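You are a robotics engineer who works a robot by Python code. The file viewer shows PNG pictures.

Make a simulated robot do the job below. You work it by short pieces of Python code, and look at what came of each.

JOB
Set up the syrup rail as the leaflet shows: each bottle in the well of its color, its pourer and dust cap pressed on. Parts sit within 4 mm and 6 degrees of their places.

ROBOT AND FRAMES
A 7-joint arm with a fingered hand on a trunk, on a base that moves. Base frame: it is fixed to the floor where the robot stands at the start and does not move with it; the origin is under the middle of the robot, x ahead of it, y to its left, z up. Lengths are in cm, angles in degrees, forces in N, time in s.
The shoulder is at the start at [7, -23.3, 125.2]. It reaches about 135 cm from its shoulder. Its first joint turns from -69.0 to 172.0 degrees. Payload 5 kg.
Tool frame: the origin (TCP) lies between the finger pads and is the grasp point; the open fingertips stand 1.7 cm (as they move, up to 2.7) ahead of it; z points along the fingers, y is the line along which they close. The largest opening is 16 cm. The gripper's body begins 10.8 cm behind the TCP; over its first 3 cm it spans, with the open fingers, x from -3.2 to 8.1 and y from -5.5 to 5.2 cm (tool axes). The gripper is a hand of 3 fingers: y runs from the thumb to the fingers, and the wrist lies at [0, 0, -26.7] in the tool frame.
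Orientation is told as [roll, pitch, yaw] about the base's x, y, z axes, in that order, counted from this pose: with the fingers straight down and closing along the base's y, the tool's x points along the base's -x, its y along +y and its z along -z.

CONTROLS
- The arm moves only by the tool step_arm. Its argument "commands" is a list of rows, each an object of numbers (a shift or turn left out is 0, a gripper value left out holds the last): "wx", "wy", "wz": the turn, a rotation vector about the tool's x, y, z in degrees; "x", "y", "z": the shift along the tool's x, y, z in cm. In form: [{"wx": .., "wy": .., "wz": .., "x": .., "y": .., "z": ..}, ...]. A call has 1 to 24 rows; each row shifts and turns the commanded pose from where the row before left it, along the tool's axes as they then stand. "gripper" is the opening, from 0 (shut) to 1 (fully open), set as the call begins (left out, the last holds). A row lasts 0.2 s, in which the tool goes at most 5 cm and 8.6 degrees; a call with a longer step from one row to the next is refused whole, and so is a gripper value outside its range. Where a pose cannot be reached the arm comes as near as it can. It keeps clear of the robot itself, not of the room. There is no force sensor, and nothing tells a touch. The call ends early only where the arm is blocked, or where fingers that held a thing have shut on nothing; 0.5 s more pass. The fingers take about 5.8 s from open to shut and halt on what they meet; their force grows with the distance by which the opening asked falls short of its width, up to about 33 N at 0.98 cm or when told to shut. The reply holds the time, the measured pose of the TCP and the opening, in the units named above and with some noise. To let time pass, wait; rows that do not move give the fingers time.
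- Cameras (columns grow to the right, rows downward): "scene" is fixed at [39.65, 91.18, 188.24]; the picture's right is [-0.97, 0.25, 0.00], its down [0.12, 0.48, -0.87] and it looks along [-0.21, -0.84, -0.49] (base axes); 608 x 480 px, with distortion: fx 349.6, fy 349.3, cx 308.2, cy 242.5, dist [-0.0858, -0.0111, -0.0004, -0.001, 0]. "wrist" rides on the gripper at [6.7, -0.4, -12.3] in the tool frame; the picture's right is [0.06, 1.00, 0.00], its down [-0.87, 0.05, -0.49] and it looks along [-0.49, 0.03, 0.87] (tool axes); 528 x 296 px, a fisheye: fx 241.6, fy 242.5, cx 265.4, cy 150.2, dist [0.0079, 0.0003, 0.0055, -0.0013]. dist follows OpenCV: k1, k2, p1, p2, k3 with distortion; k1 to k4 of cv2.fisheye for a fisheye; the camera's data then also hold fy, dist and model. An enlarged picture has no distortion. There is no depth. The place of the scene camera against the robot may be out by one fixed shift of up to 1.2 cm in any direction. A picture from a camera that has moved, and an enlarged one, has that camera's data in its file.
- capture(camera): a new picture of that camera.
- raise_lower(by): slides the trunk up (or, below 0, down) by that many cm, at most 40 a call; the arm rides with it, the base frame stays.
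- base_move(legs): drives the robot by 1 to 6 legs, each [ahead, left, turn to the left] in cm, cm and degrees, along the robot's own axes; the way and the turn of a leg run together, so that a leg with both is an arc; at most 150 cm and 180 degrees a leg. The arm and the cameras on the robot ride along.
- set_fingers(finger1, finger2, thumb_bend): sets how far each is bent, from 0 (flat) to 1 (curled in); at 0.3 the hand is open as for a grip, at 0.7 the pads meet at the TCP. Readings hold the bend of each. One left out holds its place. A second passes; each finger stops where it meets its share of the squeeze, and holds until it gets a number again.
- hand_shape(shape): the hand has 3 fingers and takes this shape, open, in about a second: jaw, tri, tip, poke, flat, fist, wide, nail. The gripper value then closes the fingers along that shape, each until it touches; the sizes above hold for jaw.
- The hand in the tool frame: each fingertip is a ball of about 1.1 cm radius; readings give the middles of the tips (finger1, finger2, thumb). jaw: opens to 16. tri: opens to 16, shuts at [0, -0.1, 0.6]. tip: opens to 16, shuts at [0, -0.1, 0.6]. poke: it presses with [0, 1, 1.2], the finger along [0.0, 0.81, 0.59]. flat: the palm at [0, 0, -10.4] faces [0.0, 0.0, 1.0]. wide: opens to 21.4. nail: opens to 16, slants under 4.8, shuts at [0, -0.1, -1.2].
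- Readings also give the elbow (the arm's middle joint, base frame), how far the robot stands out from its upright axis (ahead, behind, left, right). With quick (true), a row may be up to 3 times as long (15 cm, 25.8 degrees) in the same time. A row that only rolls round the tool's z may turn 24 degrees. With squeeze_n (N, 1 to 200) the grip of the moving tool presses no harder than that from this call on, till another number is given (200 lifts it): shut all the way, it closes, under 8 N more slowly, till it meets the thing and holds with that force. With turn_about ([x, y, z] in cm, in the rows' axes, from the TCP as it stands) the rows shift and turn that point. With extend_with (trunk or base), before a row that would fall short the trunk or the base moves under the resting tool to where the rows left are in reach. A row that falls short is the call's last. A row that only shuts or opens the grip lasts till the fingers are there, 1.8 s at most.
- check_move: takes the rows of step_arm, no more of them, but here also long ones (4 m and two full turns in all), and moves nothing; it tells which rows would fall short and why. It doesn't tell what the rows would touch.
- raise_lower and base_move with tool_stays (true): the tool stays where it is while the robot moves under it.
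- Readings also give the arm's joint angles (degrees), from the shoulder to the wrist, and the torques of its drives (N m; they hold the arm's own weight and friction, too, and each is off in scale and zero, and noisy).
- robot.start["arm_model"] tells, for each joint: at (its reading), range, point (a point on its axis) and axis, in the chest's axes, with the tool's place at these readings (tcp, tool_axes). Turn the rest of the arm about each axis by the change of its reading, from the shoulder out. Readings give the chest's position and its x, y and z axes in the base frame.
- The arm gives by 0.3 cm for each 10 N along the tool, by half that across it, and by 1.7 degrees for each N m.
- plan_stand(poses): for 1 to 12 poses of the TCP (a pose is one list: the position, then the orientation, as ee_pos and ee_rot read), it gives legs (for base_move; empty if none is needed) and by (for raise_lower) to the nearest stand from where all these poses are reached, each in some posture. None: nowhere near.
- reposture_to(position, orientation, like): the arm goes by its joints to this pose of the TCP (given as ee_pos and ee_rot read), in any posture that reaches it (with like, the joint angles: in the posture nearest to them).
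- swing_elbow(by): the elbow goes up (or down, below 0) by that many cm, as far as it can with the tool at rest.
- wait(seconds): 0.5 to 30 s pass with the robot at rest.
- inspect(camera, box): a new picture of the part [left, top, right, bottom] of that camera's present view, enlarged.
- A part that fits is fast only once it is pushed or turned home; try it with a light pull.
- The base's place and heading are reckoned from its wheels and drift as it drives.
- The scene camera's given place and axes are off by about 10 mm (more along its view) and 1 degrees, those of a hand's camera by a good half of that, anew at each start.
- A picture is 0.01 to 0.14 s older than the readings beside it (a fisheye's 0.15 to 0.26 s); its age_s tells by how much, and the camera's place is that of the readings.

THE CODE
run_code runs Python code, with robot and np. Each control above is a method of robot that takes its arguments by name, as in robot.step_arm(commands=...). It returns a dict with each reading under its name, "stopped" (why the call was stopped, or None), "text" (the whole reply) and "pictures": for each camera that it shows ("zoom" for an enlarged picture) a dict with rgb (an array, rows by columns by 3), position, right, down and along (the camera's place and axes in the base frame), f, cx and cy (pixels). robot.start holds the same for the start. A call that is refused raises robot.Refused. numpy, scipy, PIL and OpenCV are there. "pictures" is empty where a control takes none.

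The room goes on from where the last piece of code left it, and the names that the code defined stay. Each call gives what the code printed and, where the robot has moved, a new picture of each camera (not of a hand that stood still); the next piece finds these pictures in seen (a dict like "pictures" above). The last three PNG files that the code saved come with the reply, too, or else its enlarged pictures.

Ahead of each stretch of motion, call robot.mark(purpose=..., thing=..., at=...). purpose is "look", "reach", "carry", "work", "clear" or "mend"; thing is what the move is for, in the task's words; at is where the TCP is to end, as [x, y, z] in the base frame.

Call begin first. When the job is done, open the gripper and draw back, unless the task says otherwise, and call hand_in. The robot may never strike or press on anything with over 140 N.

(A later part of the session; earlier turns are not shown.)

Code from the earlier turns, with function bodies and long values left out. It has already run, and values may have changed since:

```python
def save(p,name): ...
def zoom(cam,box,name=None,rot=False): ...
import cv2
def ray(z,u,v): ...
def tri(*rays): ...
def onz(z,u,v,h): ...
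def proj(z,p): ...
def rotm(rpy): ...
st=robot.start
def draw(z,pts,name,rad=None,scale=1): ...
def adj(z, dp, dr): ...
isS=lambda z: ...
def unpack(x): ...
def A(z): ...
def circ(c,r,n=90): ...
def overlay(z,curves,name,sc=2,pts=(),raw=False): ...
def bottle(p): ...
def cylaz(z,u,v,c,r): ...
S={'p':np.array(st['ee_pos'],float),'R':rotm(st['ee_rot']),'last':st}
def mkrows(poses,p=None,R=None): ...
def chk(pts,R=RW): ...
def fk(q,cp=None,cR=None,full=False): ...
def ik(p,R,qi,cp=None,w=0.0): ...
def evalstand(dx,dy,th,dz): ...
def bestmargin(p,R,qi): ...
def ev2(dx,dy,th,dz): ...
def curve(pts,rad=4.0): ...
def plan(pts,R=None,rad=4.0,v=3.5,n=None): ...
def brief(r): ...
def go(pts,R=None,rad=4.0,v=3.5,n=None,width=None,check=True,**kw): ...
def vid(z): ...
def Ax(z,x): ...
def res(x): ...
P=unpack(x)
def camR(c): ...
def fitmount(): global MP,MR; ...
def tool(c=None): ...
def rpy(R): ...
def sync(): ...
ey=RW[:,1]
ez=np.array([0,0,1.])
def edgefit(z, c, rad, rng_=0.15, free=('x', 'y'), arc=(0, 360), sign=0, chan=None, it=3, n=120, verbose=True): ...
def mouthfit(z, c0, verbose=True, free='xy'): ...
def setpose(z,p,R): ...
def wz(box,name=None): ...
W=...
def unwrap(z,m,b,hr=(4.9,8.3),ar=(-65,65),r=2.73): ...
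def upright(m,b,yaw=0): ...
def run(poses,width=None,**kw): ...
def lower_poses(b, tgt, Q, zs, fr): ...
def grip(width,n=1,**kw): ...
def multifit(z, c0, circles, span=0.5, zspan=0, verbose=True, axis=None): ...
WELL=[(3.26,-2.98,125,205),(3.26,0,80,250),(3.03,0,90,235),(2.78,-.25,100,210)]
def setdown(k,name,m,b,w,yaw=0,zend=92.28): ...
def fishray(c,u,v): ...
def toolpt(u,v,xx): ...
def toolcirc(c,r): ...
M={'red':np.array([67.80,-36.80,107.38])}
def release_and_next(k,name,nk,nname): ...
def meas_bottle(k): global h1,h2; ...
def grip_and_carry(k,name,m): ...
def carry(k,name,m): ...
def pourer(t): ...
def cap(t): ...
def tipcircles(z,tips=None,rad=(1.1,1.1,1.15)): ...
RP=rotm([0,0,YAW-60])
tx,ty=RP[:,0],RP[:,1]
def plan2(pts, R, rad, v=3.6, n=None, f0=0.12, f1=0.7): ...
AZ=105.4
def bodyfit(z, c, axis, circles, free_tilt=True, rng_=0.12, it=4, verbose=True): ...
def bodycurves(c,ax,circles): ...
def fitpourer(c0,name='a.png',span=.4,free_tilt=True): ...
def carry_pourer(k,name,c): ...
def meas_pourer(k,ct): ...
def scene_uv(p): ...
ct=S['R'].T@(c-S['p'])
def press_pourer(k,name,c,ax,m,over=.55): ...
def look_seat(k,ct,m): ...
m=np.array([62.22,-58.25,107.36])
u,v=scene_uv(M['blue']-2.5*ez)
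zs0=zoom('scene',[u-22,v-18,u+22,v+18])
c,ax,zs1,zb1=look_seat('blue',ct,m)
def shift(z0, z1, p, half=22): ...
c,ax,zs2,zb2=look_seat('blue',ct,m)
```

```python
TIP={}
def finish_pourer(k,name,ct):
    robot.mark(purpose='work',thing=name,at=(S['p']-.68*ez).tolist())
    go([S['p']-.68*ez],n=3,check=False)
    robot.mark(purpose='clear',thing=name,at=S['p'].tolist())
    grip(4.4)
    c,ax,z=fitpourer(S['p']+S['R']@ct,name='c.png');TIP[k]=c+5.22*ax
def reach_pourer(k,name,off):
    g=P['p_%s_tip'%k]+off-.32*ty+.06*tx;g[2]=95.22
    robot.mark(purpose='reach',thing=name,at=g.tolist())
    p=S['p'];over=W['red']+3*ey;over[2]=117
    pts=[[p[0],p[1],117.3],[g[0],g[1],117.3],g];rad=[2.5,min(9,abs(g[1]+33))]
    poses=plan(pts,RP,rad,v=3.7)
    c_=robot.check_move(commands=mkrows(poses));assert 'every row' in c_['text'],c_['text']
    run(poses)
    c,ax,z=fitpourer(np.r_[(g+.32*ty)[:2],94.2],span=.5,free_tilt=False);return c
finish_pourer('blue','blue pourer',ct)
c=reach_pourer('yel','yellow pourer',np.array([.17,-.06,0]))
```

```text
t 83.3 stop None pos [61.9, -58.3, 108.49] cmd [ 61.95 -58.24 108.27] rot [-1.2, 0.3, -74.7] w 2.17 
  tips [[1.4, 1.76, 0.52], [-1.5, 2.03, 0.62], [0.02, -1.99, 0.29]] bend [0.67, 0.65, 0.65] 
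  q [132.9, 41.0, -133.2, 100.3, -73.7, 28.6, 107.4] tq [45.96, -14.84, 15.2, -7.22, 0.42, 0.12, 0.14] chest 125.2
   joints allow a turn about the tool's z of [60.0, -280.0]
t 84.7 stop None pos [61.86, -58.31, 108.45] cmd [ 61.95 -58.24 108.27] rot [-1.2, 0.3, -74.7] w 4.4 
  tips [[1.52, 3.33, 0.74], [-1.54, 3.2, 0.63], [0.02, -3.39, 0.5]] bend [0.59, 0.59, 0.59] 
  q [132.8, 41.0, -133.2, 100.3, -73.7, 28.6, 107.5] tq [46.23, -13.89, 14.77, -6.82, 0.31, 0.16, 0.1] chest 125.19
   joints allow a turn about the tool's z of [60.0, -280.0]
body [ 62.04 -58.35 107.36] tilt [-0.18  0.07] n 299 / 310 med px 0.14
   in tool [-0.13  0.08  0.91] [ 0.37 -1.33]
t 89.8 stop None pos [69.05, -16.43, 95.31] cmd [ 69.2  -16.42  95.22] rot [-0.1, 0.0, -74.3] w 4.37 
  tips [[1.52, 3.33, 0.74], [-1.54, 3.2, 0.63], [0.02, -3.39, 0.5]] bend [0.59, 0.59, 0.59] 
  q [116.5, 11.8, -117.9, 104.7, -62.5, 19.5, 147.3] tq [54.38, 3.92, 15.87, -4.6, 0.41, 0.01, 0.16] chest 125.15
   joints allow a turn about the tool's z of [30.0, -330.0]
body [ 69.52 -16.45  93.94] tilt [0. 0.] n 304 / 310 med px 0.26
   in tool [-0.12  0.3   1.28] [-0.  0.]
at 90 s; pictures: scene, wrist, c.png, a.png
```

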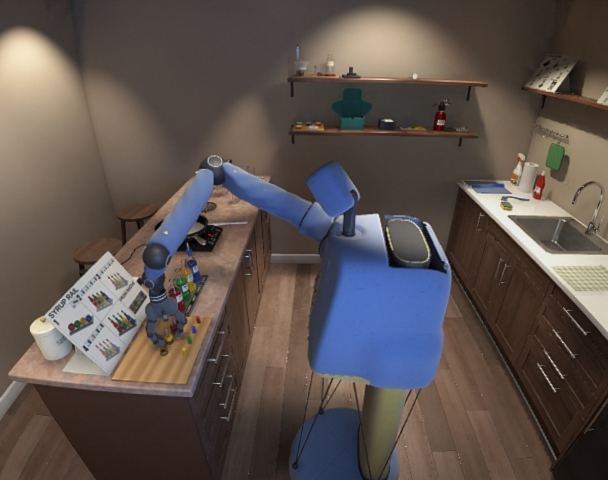

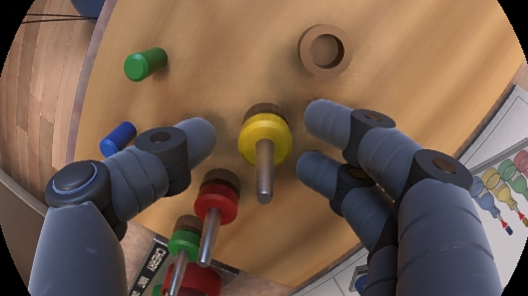

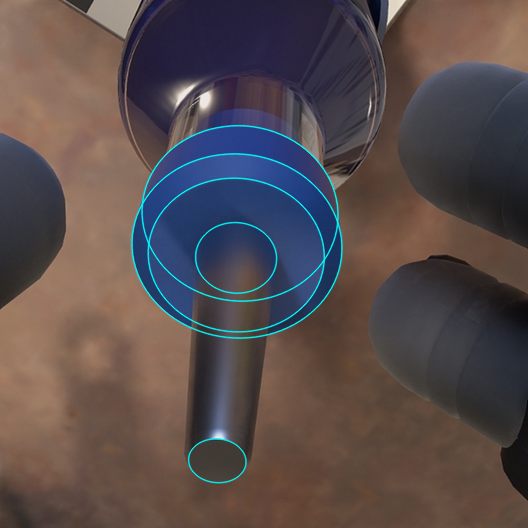

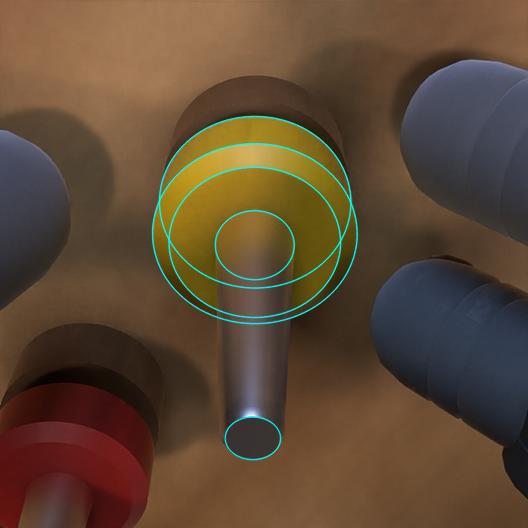

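```python
def take_pourer(k,name,c):
    global ct
    r=go([c-S['R']@np.array([-.06,.32,1.04])],n=5,width=0.6,check=False)
    c,ax,z=fitpourer(c,name='c.png',span=.5);ct=S['R'].T@(c-S['p'])
    assert 1.7<r['grip_width']<2.4 and ax[2]>np.cos(np.radians(4)) and abs(ct[0])<.45
    carry_pourer(k,name,c)
    return meas_pourer(k,ct)
c,ax,m=take_pourer('yel','yellow pourer',c)
```

```text
t 91.6 stop None pos [69.05, -16.48, 95.16] cmd [ 69.19 -16.48  94.98] rot [0.0, 0.0, -74.3] w 1.87 
  tips [[1.54, 1.8, 0.66], [-1.52, 2.16, 0.72], [0.0, -1.93, 0.4]] bend [0.66, 0.65, 0.65] 
  q [116.8, 11.6, -118.4, 104.6, -61.8, 19.6, 147.4] tq [51.96, 2.71, 14.46, -4.79, 0.39, -0.09, 0.2] chest 125.19
   joints allow a turn about the tool's z of [30.0, -330.0]
body [ 69.5  -16.46  94.12] tilt [0.85 0.12] n 284 / 310 med px 0.14
   in tool [-0.06  0.3   0.85] [-0.11  0.85]
t 96.3 stop None pos [63.74, -51.33, 112.95] cmd [ 63.81 -51.36 112.8 ] rot [0.0, 0.0, -74.3] w 1.84 
  tips [[1.54, 1.8, 0.66], [-1.54, 1.96, 0.62], [-0.03, -2.03, 0.36]] bend [0.66, 0.65, 0.66] 
  q [135.0, 36.6, -130.1, 101.8, -73.2, 31.6, 113.4] tq [46.57, -12.8, 14.91, -8.11, 0.43, 0.11, 0.13] chest 125.05
   joints allow a turn about the tool's z of [60.0, -290.0]
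body [ 64.1  -51.34 111.94] tilt [0.37 0.05] n 286 / 310 med px 0.14
   in tool [-0.06  0.28  0.86] [-0.05  0.37]
fit [ 64.1  -51.29 107.25] r 1.295 n 49 / 50 med 0.002
fit [ 64.09 -51.26 107.38] r 1.295 n 49 / 50 med 0.001
fit [ 64.2  -51.6  107.25] r 1.295 n 87 / 120 med 0.015
multifit [ 64.19 -51.51 111.94] score 0.991
plug-mouth wrist [-0.01 -0.05  2.89] scene [-0.02  0.08  2.89]
at 96 s; pictures: scene, wrist, c.png, a.png, b.png
```

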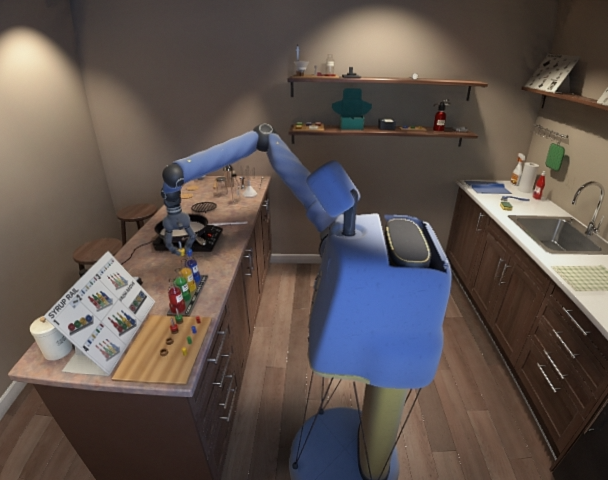

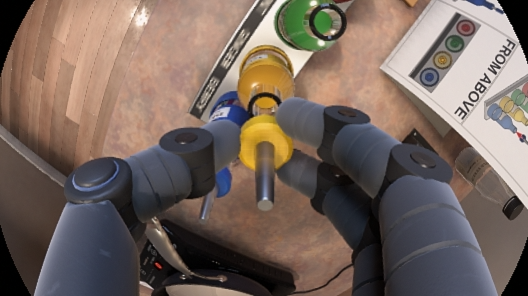

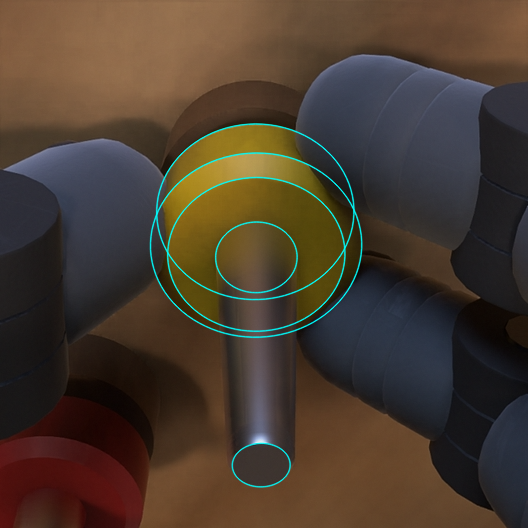

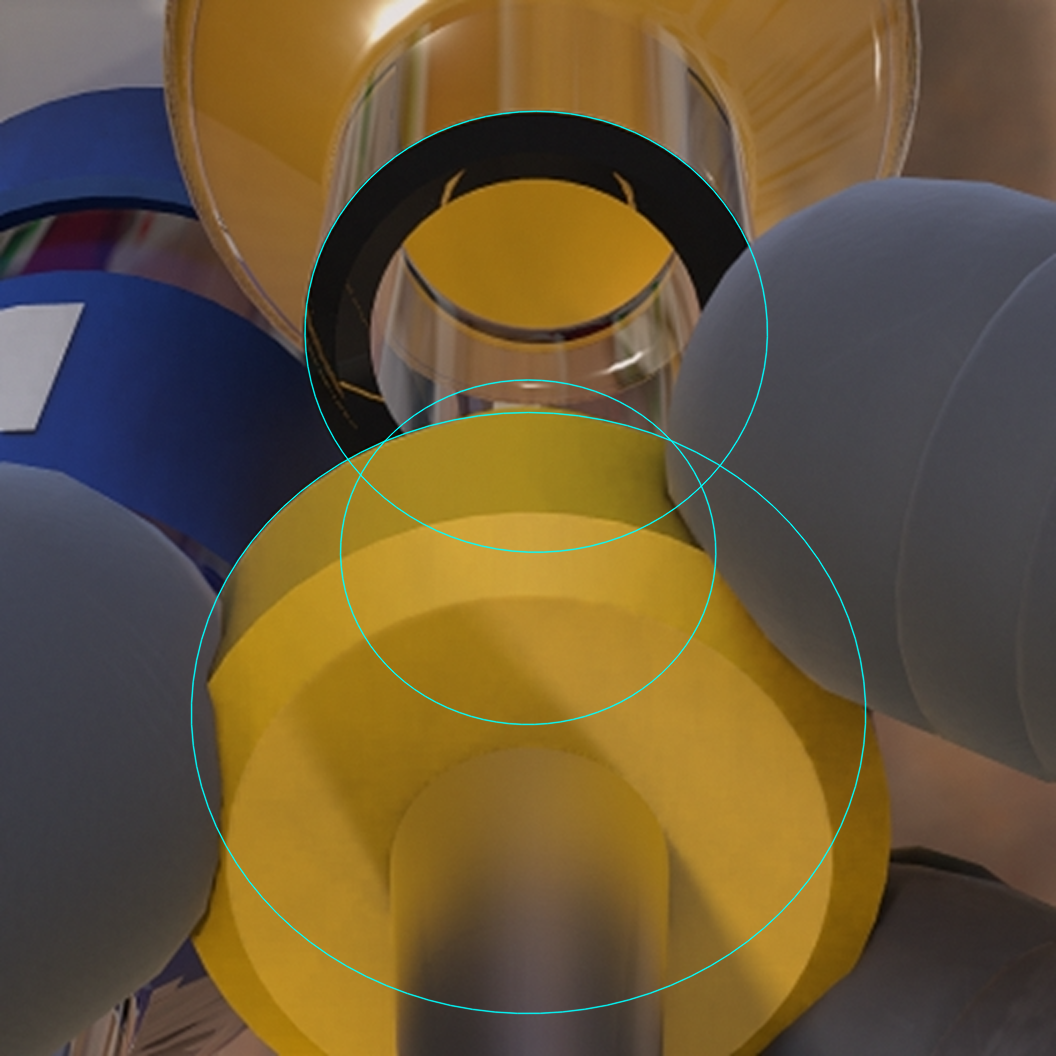

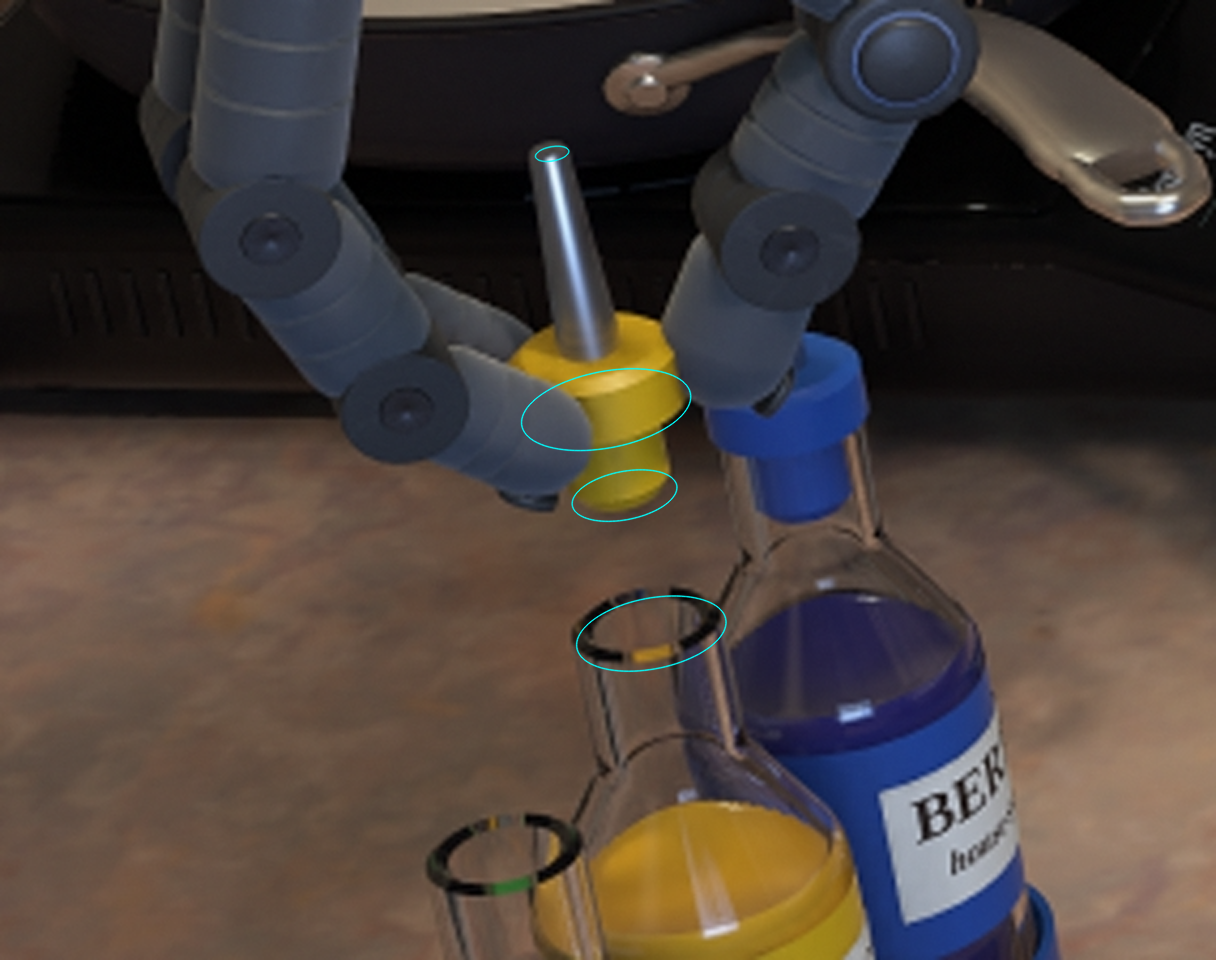

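```python
def press_and_test(k,name,c,ax,m):
    global zs0,zs1,zs2
    u,v=scene_uv(M[k]-2.5*ez);box=[u-22,v-18,u+22,v+18];zs0=zoom('scene',box)
    press_pourer(k,name,c,ax,m)
    c1,ax1,z=fitpourer(S['p']+S['R']@ct);zs1=zoom('scene',box,'b.png')
    zb=wz([215,40,315,140]);w2=multifit(zb,W[k]-.5*ez,[(r_,dz,a0-60,a1-60) for r_,dz,a0,a1 in WELL[:3]],span=.4,zspan=.6)
    print('collar over rim',(c1-w2)[2],'by reading',S['last']['ee_pos'][2]-(S['p']-c1)[2])
    assert S['last']['ee_pos'][2]-(S['p']-c1)[2]<107.75
    robot.mark(purpose='work',thing=name+' (light pull)',at=(S['p']+1.1*ez).tolist())
    go([S['p']+1.1*ez],n=4,check=False)
    zs2=zoom('scene',box,'c.png')
    print('label rise',shift(zs0,zs2,M[k]-8.5*ez+2.7*np.array([-.7,.7,0]),16),'tip rise',shift(zs1,zs2,M[k]+5.2*ez,12))
press_and_test('yel','yellow pourer',c,ax,np.array([64.09,-51.27,107.36]))
```

```text
t 99.1 stop None pos [63.82, -51.23, 108.22] cmd [ 63.8  -51.29 107.67] rot [0.5, -0.2, -74.4] w 1.83 
  tips [[1.54, 1.8, 0.66], [-1.54, 1.96, 0.62], [0.06, -1.96, 0.45]] bend [0.67, 0.66, 0.66] 
  q [131.8, 37.6, -130.2, 103.7, -70.4, 27.6, 115.6] tq [39.1, -11.41, 11.56, -4.87, 0.81, 0.2, 0.2] chest 125.12
   joints allow a turn about the tool's z of [60.0, -290.0]
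body [ 64.08 -51.28 106.9 ] tilt [0.03 0.28] n 289 / 310 med px 0.15
   in tool [-0.07  0.27  0.77] [0.21 0.47]
multifit [ 64.04 -51.19  94.83] score 1.211
collar over rim 12.074013215024593 by reading 107.44824038099758
t 100.3 stop None pos [63.78, -51.24, 108.71] cmd [ 63.8  -51.29 108.77] rot [0.4, -0.1, -74.2] w 1.79 
  tips [[1.54, 1.8, 0.66], [-1.54, 1.96, 0.62], [0.06, -1.96, 0.45]] bend [0.67, 0.66, 0.66] 
  q [132.2, 37.7, -130.0, 103.7, -71.0, 28.0, 115.4] tq [49.72, -12.06, 16.82, -8.15, 0.32, 0.16, 0.16] chest 125.12
   joints allow a turn about the tool's z of [60.0, -290.0]
label rise (np.float64(0.4), 0.98) tip rise (np.float64(0.43), 1.0)
at 100 s; pictures: scene, wrist, a.png, b.png, c.png
```

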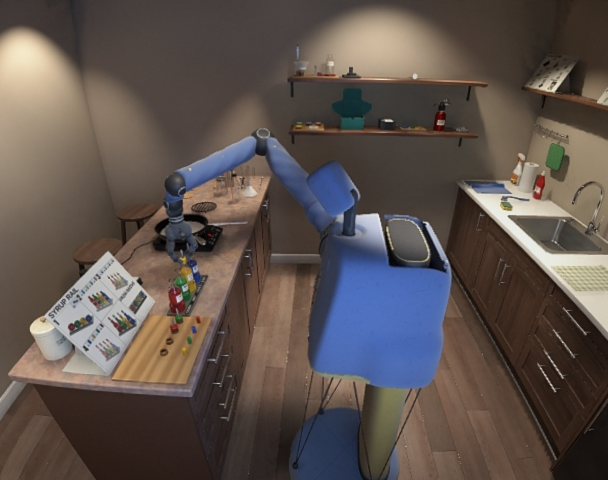

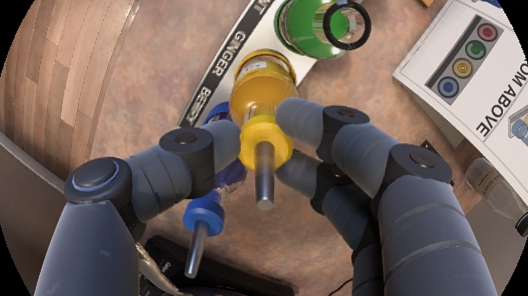

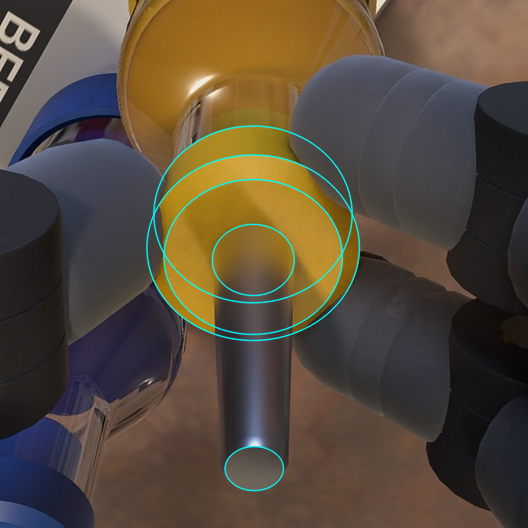

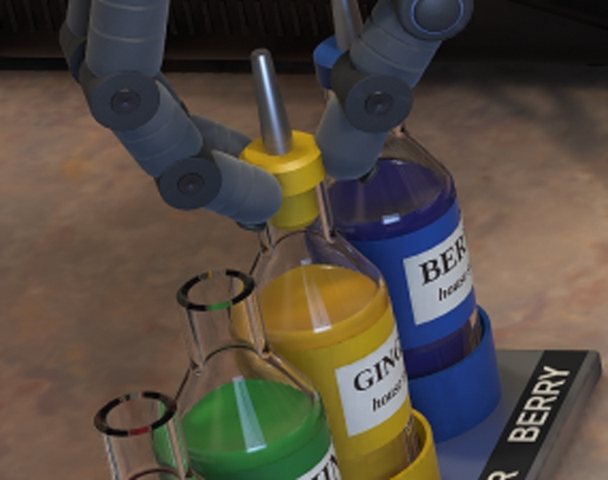

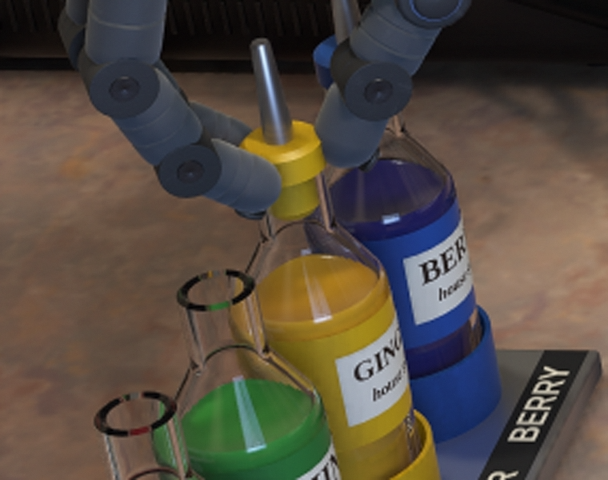

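```python
finish_pourer('yel','yellow pourer',ct)
c=reach_pourer('green','green pourer',np.array([.17,-.1,0]))
```

```text
t 101.3 stop None pos [63.87, -51.27, 108.22] cmd [ 63.8  -51.29 108.09] rot [0.4, -0.1, -74.2] w 1.84 
  tips [[1.54, 1.8, 0.66], [-1.54, 1.96, 0.62], [0.02, -2.02, 0.46]] bend [0.67, 0.66, 0.65] 
  q [132.3, 37.5, -130.8, 103.8, -70.1, 27.9, 115.6] tq [45.94, -11.09, 14.46, -7.02, 0.3, 0.16, 0.07] chest 125.12
   joints allow a turn about the tool's z of [60.0, -290.0]
t 102.4 stop None pos [63.78, -51.22, 108.32] cmd [ 63.8  -51.29 108.09] rot [0.4, -0.1, -74.2] w 4.51 
  tips [[1.53, 3.3, 0.51], [-1.53, 3.28, 0.6], [-0.12, -3.4, 0.43]] bend [0.59, 0.59, 0.59] 
  q [132.2, 37.5, -130.7, 103.9, -70.1, 27.8, 115.7] tq [47.83, -10.98, 15.22, -6.49, 0.38, 0.13, 0.15] chest 125.11
   joints allow a turn about the tool's z of [60.0, -290.0]
body [ 64.06 -51.27 107.34] tilt [-0.09  0.03] n 305 / 310 med px 0.14
   in tool [-0.05  0.26  0.75] [0.01 0.29]
t 106.7 stop None pos [66.16, -27.61, 95.56] cmd [ 66.24 -27.66  95.22] rot [0.2, -0.2, -74.4] w 4.48 
  tips [[1.53, 3.3, 0.51], [-1.59, 3.17, 0.62], [-0.12, -3.4, 0.43]] bend [0.59, 0.59, 0.59] 
  q [119.0, 21.7, -122.2, 109.8, -62.0, 18.0, 141.1] tq [52.2, -0.32, 15.38, -4.21, 0.46, -0.05, 0.17] chest 125.16
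   joints allow a turn about the tool's z of [30.0, -320.0]
body [ 66.49 -27.75  93.78] tilt [0. 0.] n 294 / 310 med px 0.25
   in tool [-0.15  0.22  1.44] [-0.  0.]
at 107 s; pictures: scene, wrist, c.png, a.png
```

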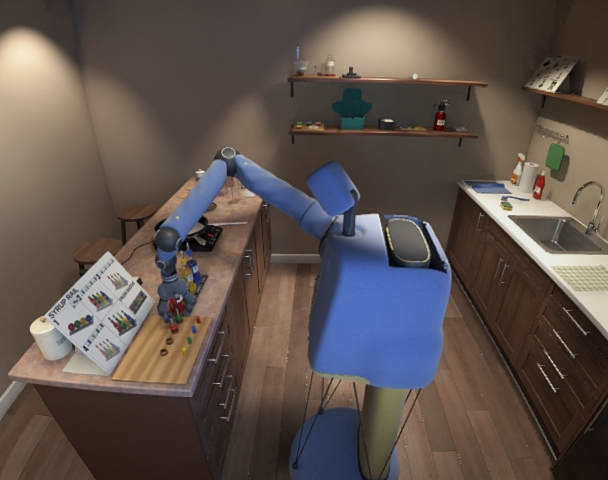

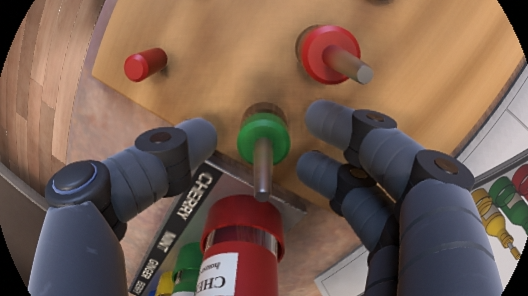

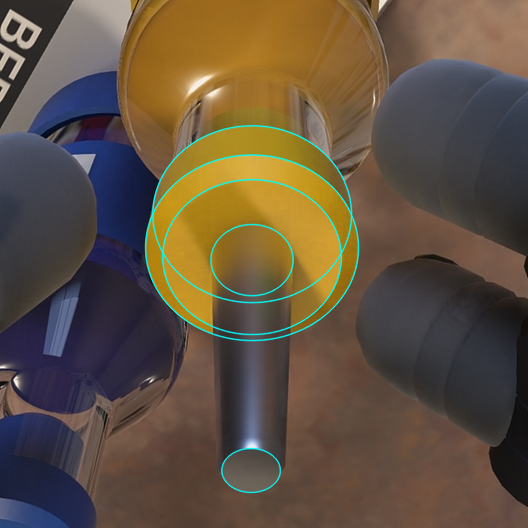

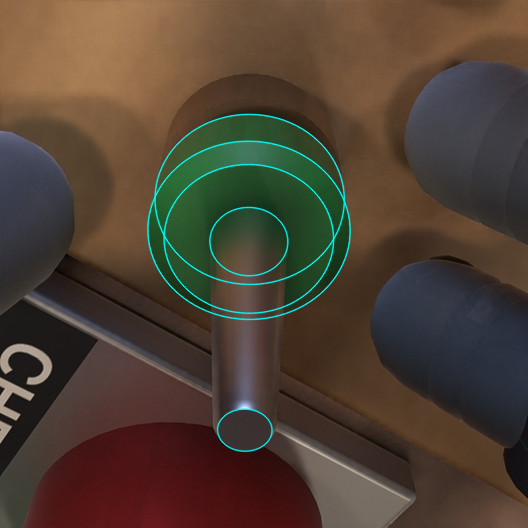

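```python
c,ax,m=take_pourer('green','green pourer',c+.1*ez)
```

```text
t 108.8 stop None pos [66.09, -27.7, 95.29] cmd [ 66.16 -27.78  94.92] rot [0.3, -0.2, -74.3] w 2.15 
  tips [[1.5, 1.82, 0.48], [-1.43, 2.14, 0.62], [0.03, -1.92, 0.37]] bend [0.67, 0.65, 0.65] 
  q [118.8, 21.9, -122.3, 109.8, -61.9, 17.7, 140.9] tq [48.7, -0.51, 12.4, -4.03, -0.23, -0.15, 0.09] chest 125.11
   joints allow a turn about the tool's z of [30.0, -320.0]
body [ 66.46 -27.76  93.88] tilt [ 1.91 -1.85] n 290 / 310 med px 0.15
   in tool [-0.06  0.29  1.04] [-2.29  1.35]
t 112.0 stop None pos [65.27, -43.93, 113.08] cmd [ 65.47 -44.   112.8 ] rot [0.2, -0.2, -74.4] w 2.13 
  tips [[1.5, 1.82, 0.48], [-1.43, 2.14, 0.62], [0.03, -1.92, 0.37]] bend [0.67, 0.65, 0.65] 
  q [133.6, 32.3, -126.2, 103.8, -71.7, 31.8, 121.2] tq [47.0, -8.28, 15.13, -7.85, 0.44, 0.06, 0.23] chest 125.15
   joints allow a turn about the tool's z of [50.0, -300.0]
body [ 65.77 -43.99 111.73] tilt [ 2.81 -1.26] n 279 / 310 med px 0.14
   in tool [-0.07  0.29  1.07] [-1.97  2.37]
fit [ 65.9  -43.94 107.41] r 1.295 n 50 / 50 med 0.005
fit [ 65.93 -44.05 107.  ] r 1.295 n 49 / 50 med 0.002
fit [ 65.95 -43.96 107.41] r 1.295 n 97 / 120 med 0.014
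multifit [ 65.96 -44.38 111.73] score 0.853
plug-mouth wrist [-0.22 -0.01  2.52] scene [-0.08 -0.37  2.52]
at 112 s; pictures: scene, wrist, c.png, a.png, b.png
```

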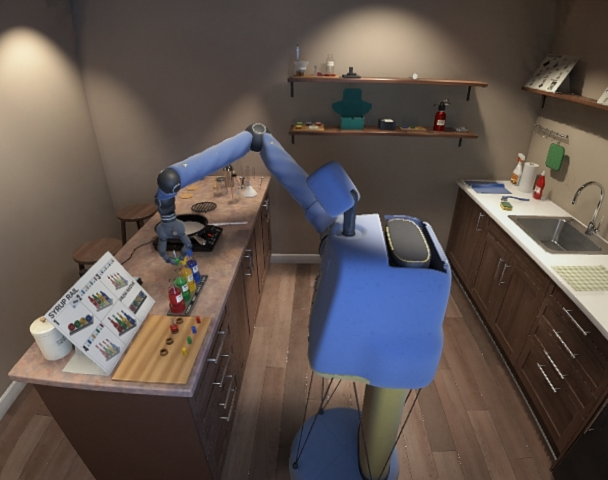

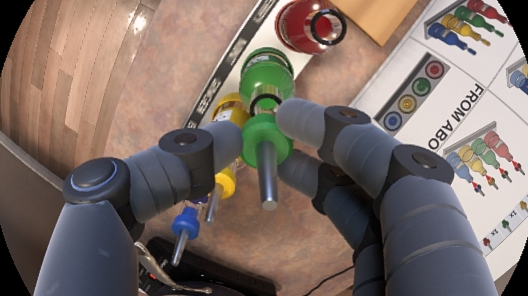

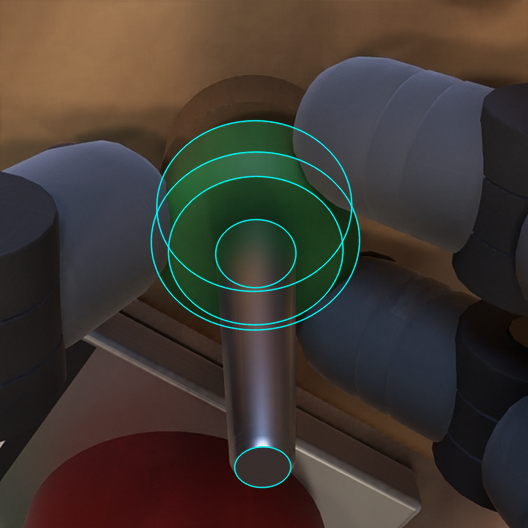

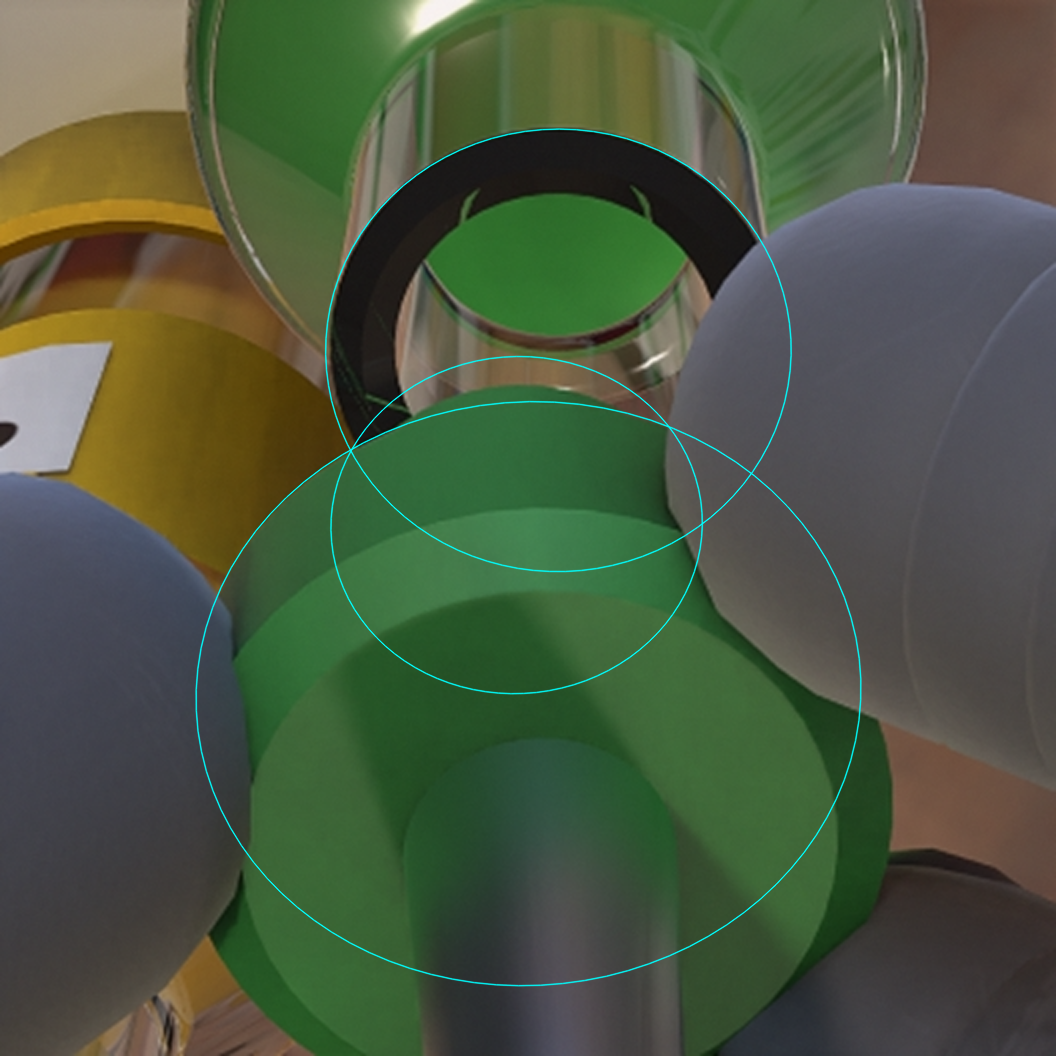

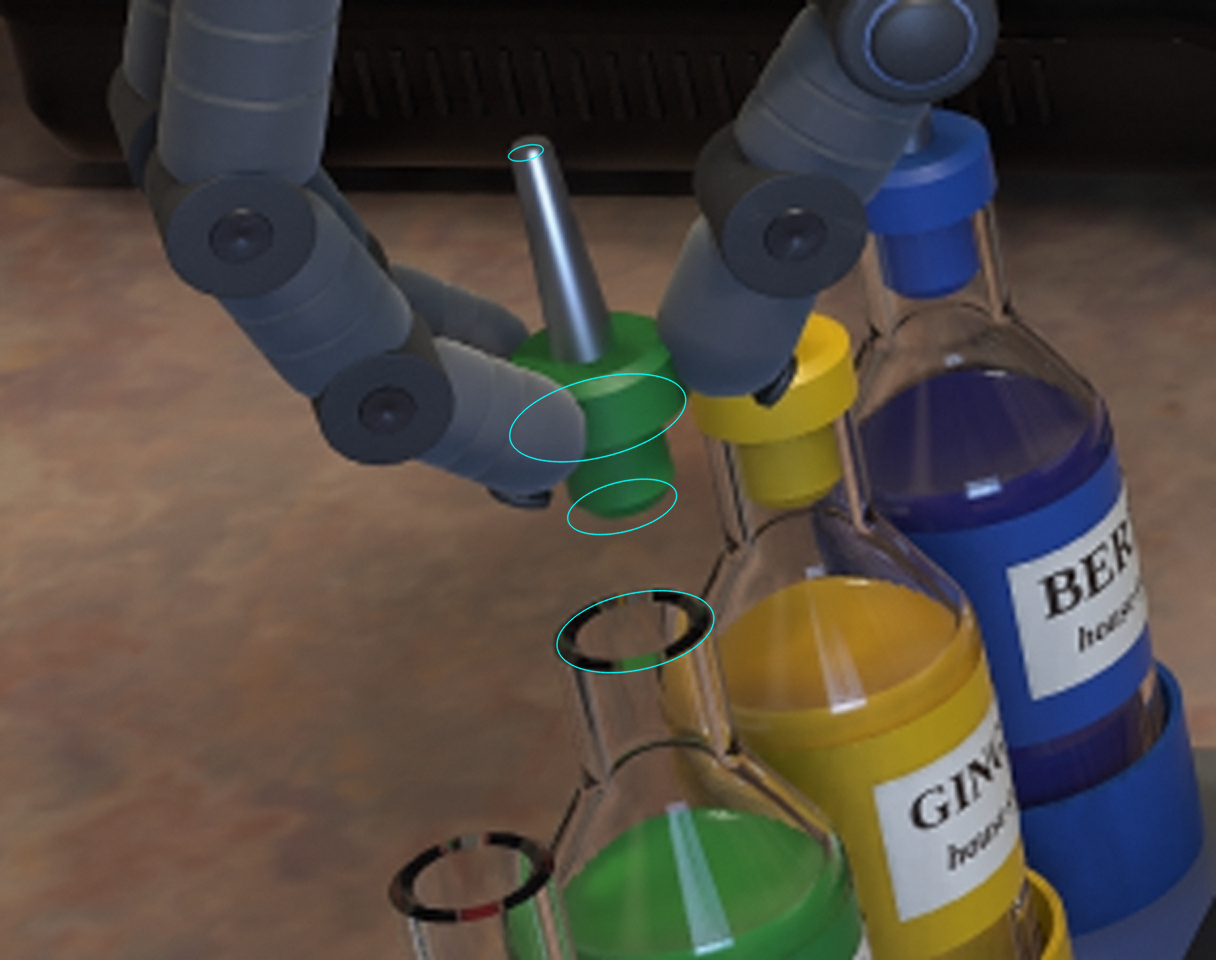

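```python
press_and_test('green','green pourer',c,ax,np.array([65.925,-44.03,107.07]))
```

```text
t 114.6 stop None pos [65.44, -43.92, 108.53] cmd [ 65.58 -44.01 107.57] rot [2.7, -2.1, -74.4] w 2.12 
  tips [[1.5, 1.72, 0.52], [-1.49, 2.01, 0.56], [0.03, -1.92, 0.37]] bend [0.67, 0.66, 0.65] 
  q [130.6, 33.7, -126.3, 107.0, -68.4, 24.8, 124.3] tq [35.66, -9.17, 8.92, -4.26, 0.48, 0.01, 0.22] chest 125.21
   joints allow a turn about the tool's z of [50.0, -300.0]
body [ 65.9  -44.04 106.62] tilt [-0.03  0.17] n 284 / 310 med px 0.14
   in tool [-0.08  0.26  0.97] [-1.79  2.39]
multifit [ 65.97 -44.05  94.54] score 1.210
collar over rim 12.079905121191047 by reading 107.57628393628984
t 115.9 stop None pos [65.5, -44.01, 108.67] cmd [ 65.58 -44.01 108.67] rot [2.4, -2.0, -74.4] w 2.01 
  tips [[1.57, 1.82, 0.64], [-1.44, 1.95, 0.68], [-0.07, -1.99, 0.41]] bend [0.67, 0.65, 0.65] 
  q [130.9, 33.8, -126.0, 107.1, -68.9, 25.1, 124.2] tq [50.37, -7.37, 15.93, -8.73, 0.38, -0.1, 0.17] chest 125.12
   joints allow a turn about the tool's z of [50.0, -300.0]
label rise (np.float64(0.2), 1.0) tip rise (np.float64(0.16), 1.0)
at 116 s; pictures: scene, wrist, a.png, b.png, c.png
```

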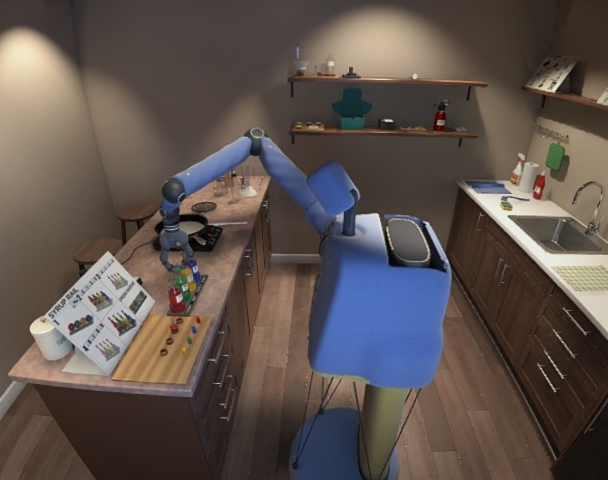

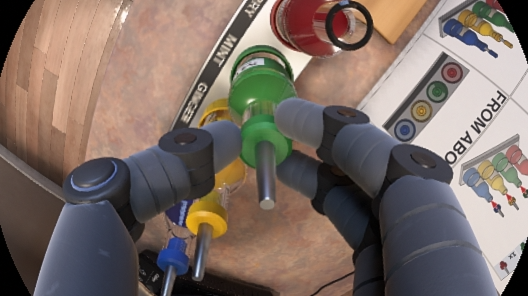

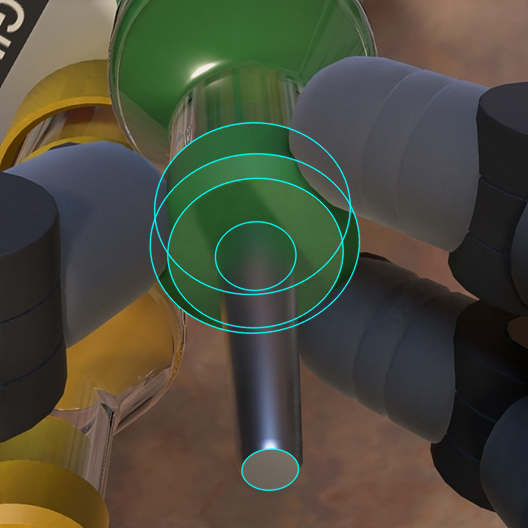

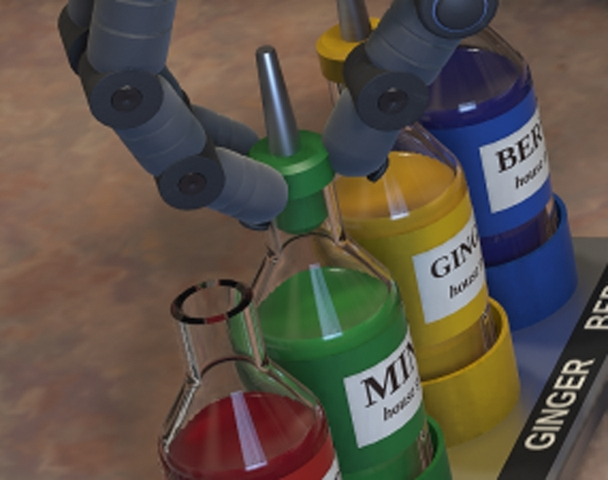

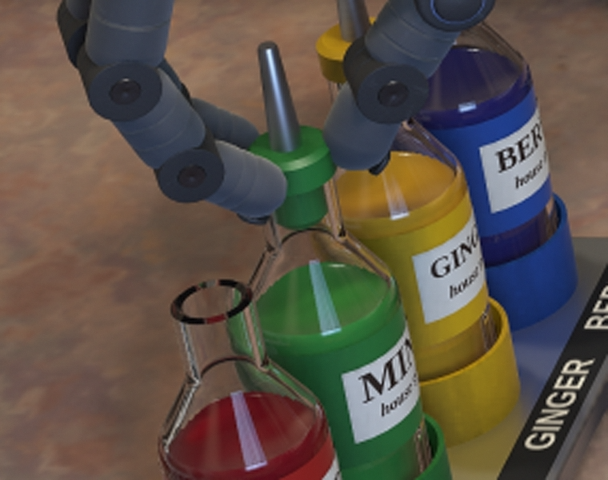

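```python
def finish_pourer(k,name,ct,d):
    robot.mark(purpose='work',thing=name,at=(S['p']-d*ez).tolist())
    go([S['p']-d*ez],n=3,check=False)
    robot.mark(purpose='clear',thing=name,at=S['p'].tolist())
    grip(4.4)
    c,ax,z=fitpourer(S['p']+S['R']@ct,name='c.png');TIP[k]=c+5.22*ax
finish_pourer('green','green pourer',ct,.42)
c=reach_pourer('red','red pourer',np.array([.14,-.16,0]))
```

```text
t 116.9 stop None pos [65.49, -44.0, 108.49] cmd [ 65.58 -44.01 108.25] rot [2.4, -2.0, -74.4] w 2.01 
  tips [[1.57, 1.82, 0.64], [-1.44, 1.95, 0.68], [-0.07, -1.99, 0.41]] bend [0.67, 0.65, 0.65] 
  q [131.1, 33.5, -126.7, 107.0, -68.3, 25.3, 124.3] tq [46.53, -7.7, 14.48, -6.87, 0.42, 0.07, 0.11] chest 125.12
   joints allow a turn about the tool's z of [50.0, -300.0]
t 118.2 stop None pos [65.54, -44.13, 108.59] cmd [ 65.58 -44.01 108.25] rot [2.4, -2.0, -74.4] w 4.61 
  tips [[1.5, 3.35, 0.58], [-1.48, 3.31, 0.56], [0.02, -3.25, 0.4]] bend [0.59, 0.59, 0.59] 
  q [131.1, 33.5, -126.7, 107.0, -68.2, 25.2, 124.3] tq [47.32, -8.91, 15.32, -7.35, 0.45, 0.1, 0.09] chest 125.12
   joints allow a turn about the tool's z of [50.0, -300.0]
body [ 66.04 -44.07 107.25] tilt [-0.1   0.12] n 304 / 310 med px 0.14
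   in tool [-0.14  0.38  1.02] [-1.82  2.31]
t 122.4 stop None pos [67.64, -22.09, 95.35] cmd [ 67.74 -22.14  95.22] rot [-0.1, -0.3, -74.4] w 4.59 
  tips [[1.5, 3.35, 0.58], [-1.48, 3.31, 0.56], [0.02, -3.25, 0.4]] bend [0.59, 0.59, 0.59] 
  q [117.8, 16.6, -120.2, 107.5, -62.1, 18.8, 144.6] tq [52.98, 1.09, 14.81, -4.78, 0.4, 0.07, 0.19] chest 125.21
   joints allow a turn about the tool's z of [30.0, -320.0]
body [ 68.01 -22.15  94.14] tilt [0. 0.] n 301 / 310 med px 0.27
   in tool [-0.08  0.26  1.08] [-0.  0.]
at 122 s; pictures: scene, wrist, c.png, a.png
```

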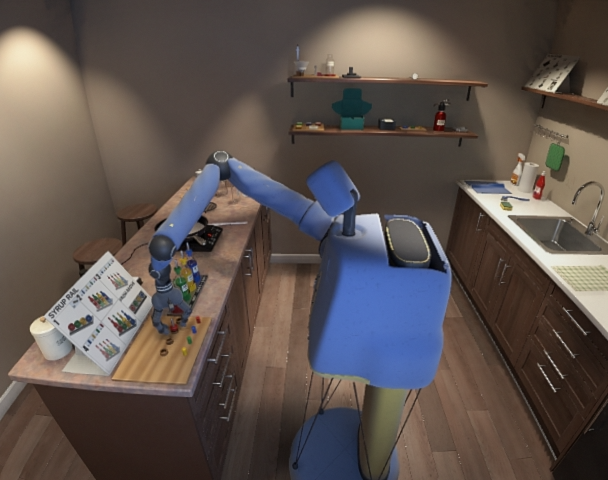

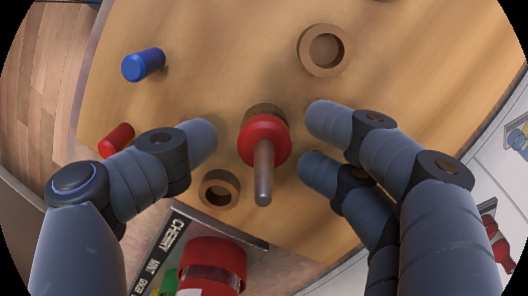

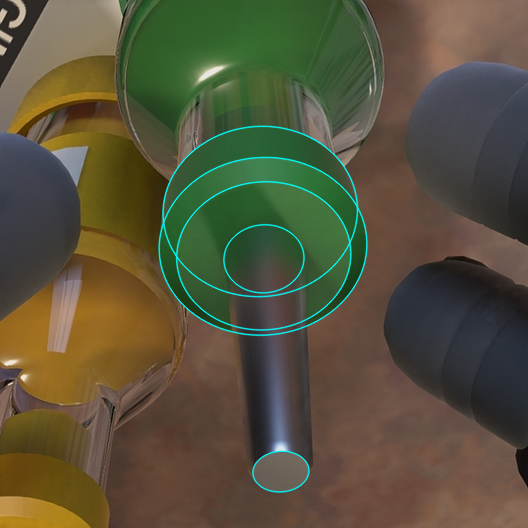

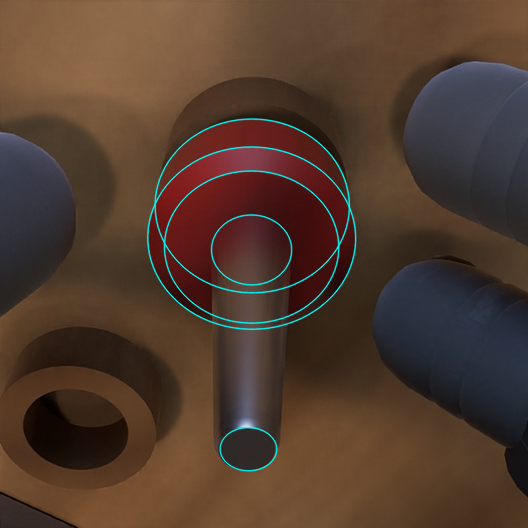

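```python
zc_blue=wz([105,35,180,100])
c,ax,m=take_pourer('red','red pourer',c)
```

```text
t 124.2 stop None pos [67.6, -22.29, 95.39] cmd [ 67.68 -22.18  95.18] rot [-0.1, -0.3, -74.4] w 2.22 
  tips [[1.5, 1.87, 0.5], [-1.53, 2.05, 0.62], [0.0, -2.07, 0.3]] bend [0.67, 0.66, 0.65] 
  q [117.8, 16.7, -120.2, 107.5, -62.1, 18.8, 144.6] tq [52.14, 1.46, 14.72, -4.8, 0.38, 0.09, 0.23] chest 125.21
   joints allow a turn about the tool's z of [30.0, -320.0]
body [ 67.93 -22.11  94.23] tilt [ 0.2  -0.75] n 283 / 310 med px 0.14
   in tool [0.   0.25 0.95] [-0.78 -0.01]
t 127.2 stop None pos [67.37, -36.84, 113.1] cmd [ 67.56 -36.87 112.8 ] rot [0.0, -0.2, -74.4] w 2.15 
  tips [[1.5, 1.87, 0.5], [-1.53, 2.05, 0.62], [0.0, -2.07, 0.3]] bend [0.66, 0.66, 0.65] 
  q [132.0, 26.9, -123.2, 103.2, -70.3, 32.6, 127.3] tq [48.74, -4.12, 14.83, -7.86, 0.48, 0.09, 0.24] chest 125.23
   joints allow a turn about the tool's z of [40.0, -300.0]
body [ 67.81 -36.81 111.83] tilt [0.72 0.34] n 290 / 310 med px 0.15
   in tool [-0.01  0.26  0.97] [0.14 0.79]
fit [ 67.93 -36.62 107.38] r 1.295 n 50 / 50 med 0.003
fit [ 67.95 -36.67 107.18] r 1.295 n 50 / 50 med 0.002
fit [ 67.85 -36.79 107.38] r 1.295 n 110 / 120 med 0.015
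multifit [ 67.83 -37.1  111.83] score 0.897
plug-mouth wrist [-0.14 -0.2   2.65] scene [-0.03 -0.32  2.65]
at 127 s; pictures: scene, wrist, c.png, a.png, b.png
```

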